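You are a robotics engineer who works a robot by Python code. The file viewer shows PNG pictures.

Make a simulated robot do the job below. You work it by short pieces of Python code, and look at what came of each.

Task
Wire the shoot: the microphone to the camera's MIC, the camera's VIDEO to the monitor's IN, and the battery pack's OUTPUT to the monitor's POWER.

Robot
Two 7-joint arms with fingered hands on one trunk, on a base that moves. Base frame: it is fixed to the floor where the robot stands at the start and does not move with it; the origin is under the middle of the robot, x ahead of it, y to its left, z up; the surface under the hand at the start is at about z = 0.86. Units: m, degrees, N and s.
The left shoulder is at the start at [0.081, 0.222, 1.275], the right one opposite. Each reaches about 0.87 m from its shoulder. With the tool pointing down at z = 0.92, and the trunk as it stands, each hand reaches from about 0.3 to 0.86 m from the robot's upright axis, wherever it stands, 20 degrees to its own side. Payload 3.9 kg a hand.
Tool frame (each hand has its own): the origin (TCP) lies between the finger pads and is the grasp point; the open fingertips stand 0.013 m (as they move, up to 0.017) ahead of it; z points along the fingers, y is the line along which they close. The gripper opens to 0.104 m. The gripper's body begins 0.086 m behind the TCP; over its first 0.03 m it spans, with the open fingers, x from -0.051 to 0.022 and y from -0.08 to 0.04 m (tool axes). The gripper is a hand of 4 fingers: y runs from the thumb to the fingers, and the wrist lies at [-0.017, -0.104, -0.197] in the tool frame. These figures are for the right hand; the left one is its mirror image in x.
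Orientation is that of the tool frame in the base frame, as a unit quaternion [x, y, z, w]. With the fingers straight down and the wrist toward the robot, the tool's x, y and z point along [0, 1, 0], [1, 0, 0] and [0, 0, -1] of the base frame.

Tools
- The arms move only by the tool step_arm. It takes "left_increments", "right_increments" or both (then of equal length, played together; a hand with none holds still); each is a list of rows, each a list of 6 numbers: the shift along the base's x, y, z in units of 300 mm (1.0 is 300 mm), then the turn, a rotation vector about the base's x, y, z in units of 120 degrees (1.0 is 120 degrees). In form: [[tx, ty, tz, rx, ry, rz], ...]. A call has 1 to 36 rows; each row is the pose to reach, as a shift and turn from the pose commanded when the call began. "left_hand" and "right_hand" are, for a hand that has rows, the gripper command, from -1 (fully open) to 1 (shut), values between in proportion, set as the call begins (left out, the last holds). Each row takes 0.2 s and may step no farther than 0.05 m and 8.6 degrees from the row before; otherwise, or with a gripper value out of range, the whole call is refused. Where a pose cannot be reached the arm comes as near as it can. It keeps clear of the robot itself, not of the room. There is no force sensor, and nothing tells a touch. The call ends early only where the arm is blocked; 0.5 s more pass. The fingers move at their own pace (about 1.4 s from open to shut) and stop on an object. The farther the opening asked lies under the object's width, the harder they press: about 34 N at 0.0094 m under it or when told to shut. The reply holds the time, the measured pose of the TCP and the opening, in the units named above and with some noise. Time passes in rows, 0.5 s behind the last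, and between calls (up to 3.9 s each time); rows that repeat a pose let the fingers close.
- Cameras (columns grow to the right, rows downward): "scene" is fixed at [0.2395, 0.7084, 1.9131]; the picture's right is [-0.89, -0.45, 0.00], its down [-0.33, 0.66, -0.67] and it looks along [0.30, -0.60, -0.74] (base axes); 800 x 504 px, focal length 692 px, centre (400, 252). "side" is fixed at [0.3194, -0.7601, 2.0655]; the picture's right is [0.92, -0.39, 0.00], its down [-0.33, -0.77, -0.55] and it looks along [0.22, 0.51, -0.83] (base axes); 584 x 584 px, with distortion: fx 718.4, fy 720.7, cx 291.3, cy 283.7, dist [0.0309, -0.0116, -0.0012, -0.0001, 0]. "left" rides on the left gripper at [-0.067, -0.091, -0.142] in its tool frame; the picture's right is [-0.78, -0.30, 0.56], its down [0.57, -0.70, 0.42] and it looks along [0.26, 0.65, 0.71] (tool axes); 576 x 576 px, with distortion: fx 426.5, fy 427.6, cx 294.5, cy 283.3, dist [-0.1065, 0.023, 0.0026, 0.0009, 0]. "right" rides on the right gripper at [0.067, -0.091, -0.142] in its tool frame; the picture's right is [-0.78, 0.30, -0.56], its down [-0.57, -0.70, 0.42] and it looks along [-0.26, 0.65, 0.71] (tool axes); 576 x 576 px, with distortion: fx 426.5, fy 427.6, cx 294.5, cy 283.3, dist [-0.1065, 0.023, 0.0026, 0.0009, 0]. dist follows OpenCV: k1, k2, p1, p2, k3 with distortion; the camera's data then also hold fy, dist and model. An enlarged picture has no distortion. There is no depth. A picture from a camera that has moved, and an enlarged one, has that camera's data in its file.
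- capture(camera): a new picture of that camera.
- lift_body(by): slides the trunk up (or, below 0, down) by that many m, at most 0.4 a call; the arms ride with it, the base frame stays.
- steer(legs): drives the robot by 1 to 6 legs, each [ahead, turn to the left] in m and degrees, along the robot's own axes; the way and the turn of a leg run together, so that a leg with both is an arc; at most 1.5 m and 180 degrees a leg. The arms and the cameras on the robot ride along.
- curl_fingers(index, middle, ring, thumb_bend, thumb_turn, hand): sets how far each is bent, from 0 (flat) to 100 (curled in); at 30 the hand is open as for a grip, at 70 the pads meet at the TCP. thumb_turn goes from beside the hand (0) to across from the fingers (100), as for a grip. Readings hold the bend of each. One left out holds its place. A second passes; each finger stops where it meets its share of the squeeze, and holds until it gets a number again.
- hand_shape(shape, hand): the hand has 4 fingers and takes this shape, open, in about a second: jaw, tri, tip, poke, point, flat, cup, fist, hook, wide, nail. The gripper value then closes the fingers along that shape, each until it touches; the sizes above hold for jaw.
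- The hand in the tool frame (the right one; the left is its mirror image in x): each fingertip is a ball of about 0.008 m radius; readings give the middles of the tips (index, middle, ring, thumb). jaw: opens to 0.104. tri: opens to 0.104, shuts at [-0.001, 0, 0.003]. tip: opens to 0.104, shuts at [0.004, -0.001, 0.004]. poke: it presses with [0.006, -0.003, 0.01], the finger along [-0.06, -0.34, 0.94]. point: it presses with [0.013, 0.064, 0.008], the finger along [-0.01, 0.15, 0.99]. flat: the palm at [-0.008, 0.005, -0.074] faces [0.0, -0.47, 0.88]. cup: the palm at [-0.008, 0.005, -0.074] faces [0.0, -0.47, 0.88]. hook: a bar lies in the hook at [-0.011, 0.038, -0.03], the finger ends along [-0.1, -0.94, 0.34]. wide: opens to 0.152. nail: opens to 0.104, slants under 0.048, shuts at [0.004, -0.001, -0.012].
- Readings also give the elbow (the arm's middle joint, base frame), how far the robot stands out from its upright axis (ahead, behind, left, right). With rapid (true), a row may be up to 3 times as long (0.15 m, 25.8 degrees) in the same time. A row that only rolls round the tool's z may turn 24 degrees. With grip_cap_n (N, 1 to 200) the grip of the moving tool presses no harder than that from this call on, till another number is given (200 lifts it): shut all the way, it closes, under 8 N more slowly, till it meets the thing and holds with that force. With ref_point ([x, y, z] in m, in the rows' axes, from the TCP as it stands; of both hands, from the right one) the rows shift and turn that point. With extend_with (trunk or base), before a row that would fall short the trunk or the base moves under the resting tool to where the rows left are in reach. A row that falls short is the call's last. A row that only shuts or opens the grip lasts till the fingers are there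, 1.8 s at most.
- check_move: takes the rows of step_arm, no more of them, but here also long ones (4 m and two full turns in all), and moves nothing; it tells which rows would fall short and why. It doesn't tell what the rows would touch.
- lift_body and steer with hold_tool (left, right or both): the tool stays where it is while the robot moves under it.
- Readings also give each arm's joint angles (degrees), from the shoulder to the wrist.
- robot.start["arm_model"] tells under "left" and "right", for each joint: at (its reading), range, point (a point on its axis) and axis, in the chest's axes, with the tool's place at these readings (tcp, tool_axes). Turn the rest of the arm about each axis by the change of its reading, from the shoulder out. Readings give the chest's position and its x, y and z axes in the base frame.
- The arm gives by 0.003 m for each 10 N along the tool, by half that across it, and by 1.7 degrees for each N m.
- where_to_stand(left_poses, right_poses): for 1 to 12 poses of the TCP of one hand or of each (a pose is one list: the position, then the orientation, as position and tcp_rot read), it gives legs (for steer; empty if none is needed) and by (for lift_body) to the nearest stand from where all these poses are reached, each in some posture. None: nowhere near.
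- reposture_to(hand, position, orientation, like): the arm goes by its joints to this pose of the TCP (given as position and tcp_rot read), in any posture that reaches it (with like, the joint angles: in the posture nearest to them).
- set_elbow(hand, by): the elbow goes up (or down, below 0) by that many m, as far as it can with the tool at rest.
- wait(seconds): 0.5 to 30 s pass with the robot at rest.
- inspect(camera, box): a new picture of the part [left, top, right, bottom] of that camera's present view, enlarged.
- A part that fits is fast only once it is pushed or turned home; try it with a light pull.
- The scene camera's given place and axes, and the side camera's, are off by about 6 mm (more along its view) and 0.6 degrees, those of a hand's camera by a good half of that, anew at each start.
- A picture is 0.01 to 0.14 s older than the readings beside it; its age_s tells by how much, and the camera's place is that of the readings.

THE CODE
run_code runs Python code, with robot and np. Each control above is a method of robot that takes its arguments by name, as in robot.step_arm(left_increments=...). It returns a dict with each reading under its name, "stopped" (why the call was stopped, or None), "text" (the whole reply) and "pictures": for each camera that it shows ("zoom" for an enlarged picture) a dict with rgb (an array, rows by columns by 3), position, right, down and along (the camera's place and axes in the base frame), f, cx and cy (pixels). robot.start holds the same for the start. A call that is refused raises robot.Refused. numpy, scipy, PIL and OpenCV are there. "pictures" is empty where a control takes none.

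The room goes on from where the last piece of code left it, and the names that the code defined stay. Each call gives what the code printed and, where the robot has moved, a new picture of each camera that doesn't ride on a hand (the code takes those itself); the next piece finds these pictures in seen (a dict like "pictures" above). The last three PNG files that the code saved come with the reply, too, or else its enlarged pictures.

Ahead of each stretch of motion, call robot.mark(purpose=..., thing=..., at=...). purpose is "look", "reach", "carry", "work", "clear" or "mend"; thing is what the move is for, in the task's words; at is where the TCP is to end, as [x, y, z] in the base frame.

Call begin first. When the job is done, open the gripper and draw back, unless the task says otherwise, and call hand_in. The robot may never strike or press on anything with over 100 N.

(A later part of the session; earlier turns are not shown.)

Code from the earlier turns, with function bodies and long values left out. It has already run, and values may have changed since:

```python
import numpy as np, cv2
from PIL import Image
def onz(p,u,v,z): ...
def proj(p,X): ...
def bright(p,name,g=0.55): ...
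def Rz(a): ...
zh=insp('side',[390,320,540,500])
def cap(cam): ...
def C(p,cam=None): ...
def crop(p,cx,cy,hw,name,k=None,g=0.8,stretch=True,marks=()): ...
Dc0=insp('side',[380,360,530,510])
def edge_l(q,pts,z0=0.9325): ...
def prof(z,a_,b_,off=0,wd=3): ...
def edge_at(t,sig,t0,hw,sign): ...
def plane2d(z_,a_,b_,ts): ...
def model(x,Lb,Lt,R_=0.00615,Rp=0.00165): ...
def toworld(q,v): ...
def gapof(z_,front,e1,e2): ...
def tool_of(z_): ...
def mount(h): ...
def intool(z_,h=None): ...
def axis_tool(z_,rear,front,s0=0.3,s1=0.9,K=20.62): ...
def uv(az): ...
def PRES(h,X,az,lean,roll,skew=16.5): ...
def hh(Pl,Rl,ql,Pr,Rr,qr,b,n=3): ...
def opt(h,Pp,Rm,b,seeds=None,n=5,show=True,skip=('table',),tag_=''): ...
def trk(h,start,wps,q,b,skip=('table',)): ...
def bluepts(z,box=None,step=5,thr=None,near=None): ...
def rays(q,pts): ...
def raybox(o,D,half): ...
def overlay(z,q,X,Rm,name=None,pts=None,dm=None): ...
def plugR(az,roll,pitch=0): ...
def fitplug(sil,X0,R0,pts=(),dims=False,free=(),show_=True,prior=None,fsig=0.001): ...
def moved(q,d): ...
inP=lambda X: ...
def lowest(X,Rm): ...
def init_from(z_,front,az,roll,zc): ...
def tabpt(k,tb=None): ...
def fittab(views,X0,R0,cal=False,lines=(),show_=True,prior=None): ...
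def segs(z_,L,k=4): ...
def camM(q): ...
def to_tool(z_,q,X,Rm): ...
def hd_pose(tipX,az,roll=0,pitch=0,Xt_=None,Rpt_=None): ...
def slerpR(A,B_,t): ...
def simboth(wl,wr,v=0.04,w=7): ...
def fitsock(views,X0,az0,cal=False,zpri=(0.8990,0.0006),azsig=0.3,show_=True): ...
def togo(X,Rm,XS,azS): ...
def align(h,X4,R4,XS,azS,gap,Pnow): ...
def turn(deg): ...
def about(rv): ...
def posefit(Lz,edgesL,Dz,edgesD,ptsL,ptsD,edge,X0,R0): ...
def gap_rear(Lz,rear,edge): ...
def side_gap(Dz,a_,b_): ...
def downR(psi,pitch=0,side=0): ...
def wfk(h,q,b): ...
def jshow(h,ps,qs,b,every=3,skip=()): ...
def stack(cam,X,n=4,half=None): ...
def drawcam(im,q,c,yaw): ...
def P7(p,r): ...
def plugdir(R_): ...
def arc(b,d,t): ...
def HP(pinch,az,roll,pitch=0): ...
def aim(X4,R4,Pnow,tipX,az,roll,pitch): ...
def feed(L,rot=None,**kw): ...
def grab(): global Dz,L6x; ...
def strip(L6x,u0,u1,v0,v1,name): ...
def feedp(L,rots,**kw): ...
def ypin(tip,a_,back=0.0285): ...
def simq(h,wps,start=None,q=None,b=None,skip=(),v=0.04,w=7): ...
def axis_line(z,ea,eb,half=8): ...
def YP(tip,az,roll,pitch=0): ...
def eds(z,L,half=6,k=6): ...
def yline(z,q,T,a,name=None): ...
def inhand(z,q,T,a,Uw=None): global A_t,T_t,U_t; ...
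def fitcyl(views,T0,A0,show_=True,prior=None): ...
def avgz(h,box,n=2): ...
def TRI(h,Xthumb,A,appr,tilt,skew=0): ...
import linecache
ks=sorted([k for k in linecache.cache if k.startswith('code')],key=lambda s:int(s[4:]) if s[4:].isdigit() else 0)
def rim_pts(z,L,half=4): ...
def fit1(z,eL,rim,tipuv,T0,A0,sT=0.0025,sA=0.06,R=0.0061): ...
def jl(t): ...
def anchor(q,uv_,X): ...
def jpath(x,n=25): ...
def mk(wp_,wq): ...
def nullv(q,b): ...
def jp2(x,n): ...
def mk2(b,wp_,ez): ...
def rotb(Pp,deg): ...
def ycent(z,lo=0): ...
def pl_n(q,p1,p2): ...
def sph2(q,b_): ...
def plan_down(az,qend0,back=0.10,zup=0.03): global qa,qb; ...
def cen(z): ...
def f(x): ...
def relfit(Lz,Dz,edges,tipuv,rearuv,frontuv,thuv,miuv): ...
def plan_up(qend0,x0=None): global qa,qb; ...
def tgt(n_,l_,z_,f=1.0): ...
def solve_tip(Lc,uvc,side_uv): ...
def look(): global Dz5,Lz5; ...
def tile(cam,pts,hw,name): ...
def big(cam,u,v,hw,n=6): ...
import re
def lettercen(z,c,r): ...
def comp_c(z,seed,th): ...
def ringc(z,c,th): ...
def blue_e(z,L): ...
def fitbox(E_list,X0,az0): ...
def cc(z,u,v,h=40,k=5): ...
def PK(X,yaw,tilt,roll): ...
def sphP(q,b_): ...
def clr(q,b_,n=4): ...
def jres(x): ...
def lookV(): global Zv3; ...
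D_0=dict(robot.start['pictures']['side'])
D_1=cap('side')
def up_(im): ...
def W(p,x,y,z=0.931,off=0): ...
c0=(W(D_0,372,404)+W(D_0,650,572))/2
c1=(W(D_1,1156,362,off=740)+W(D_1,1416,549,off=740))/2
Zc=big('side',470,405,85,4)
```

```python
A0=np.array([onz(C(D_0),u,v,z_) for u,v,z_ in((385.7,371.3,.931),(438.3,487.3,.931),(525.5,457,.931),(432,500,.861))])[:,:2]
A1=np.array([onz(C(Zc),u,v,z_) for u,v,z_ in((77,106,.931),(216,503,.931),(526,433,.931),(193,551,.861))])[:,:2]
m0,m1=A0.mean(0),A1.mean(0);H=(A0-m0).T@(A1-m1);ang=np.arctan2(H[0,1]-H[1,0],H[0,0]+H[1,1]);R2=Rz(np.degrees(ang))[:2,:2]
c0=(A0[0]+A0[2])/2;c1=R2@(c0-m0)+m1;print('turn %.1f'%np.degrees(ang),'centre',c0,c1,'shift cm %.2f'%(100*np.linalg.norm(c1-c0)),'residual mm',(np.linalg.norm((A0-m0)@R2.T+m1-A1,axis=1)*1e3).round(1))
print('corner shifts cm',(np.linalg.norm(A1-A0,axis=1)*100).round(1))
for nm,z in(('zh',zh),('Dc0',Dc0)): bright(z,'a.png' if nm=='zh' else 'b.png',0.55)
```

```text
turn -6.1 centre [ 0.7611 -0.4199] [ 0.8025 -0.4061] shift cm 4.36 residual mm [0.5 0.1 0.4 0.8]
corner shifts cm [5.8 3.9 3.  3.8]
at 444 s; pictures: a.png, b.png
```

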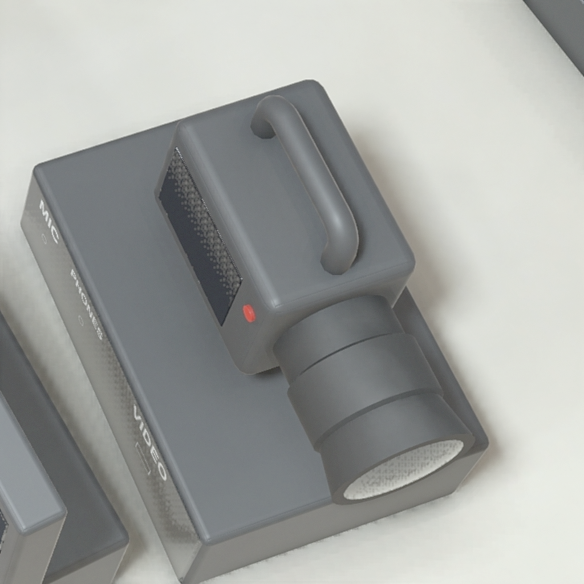

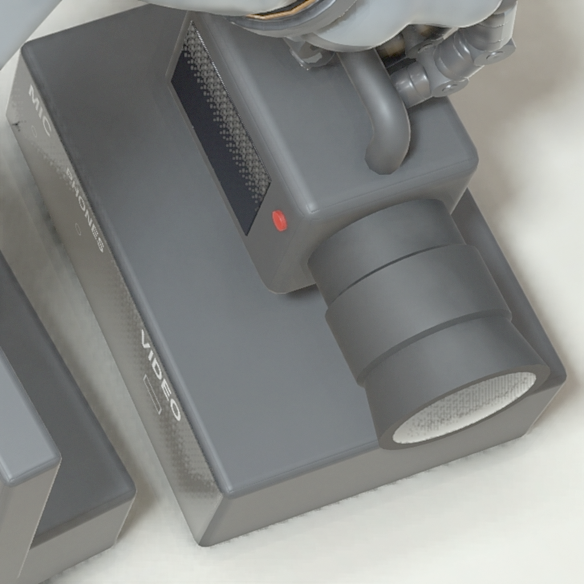

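```python
B0=np.array([onz(C(zh),u,v,.931) for u,v in((34,167),(204,544),(489,446))])[:,:2];d=A1[:3]-B0
print('centre shift cm %.2f'%(100*np.linalg.norm((d[0]+d[2])/2)),'middle of socket face %.2f'%(100*np.linalg.norm((d[0]+d[1])/2)))
print('handle',[np.round(100*np.linalg.norm(onz(C(Zc),*p1,1.06)-onz(C(zh),*p0,1.06)),2) for p0,p1 in(((264,124),(316,75)),((337,260),(378,218)))])
```

```text
centre shift cm 4.44 middle of socket face 4.86
handle [np.float64(4.67), np.float64(3.99)]
at 444 s; pictures: none, as the robot has not moved
```

Request:
hand_in()

```text
Handed in.
```

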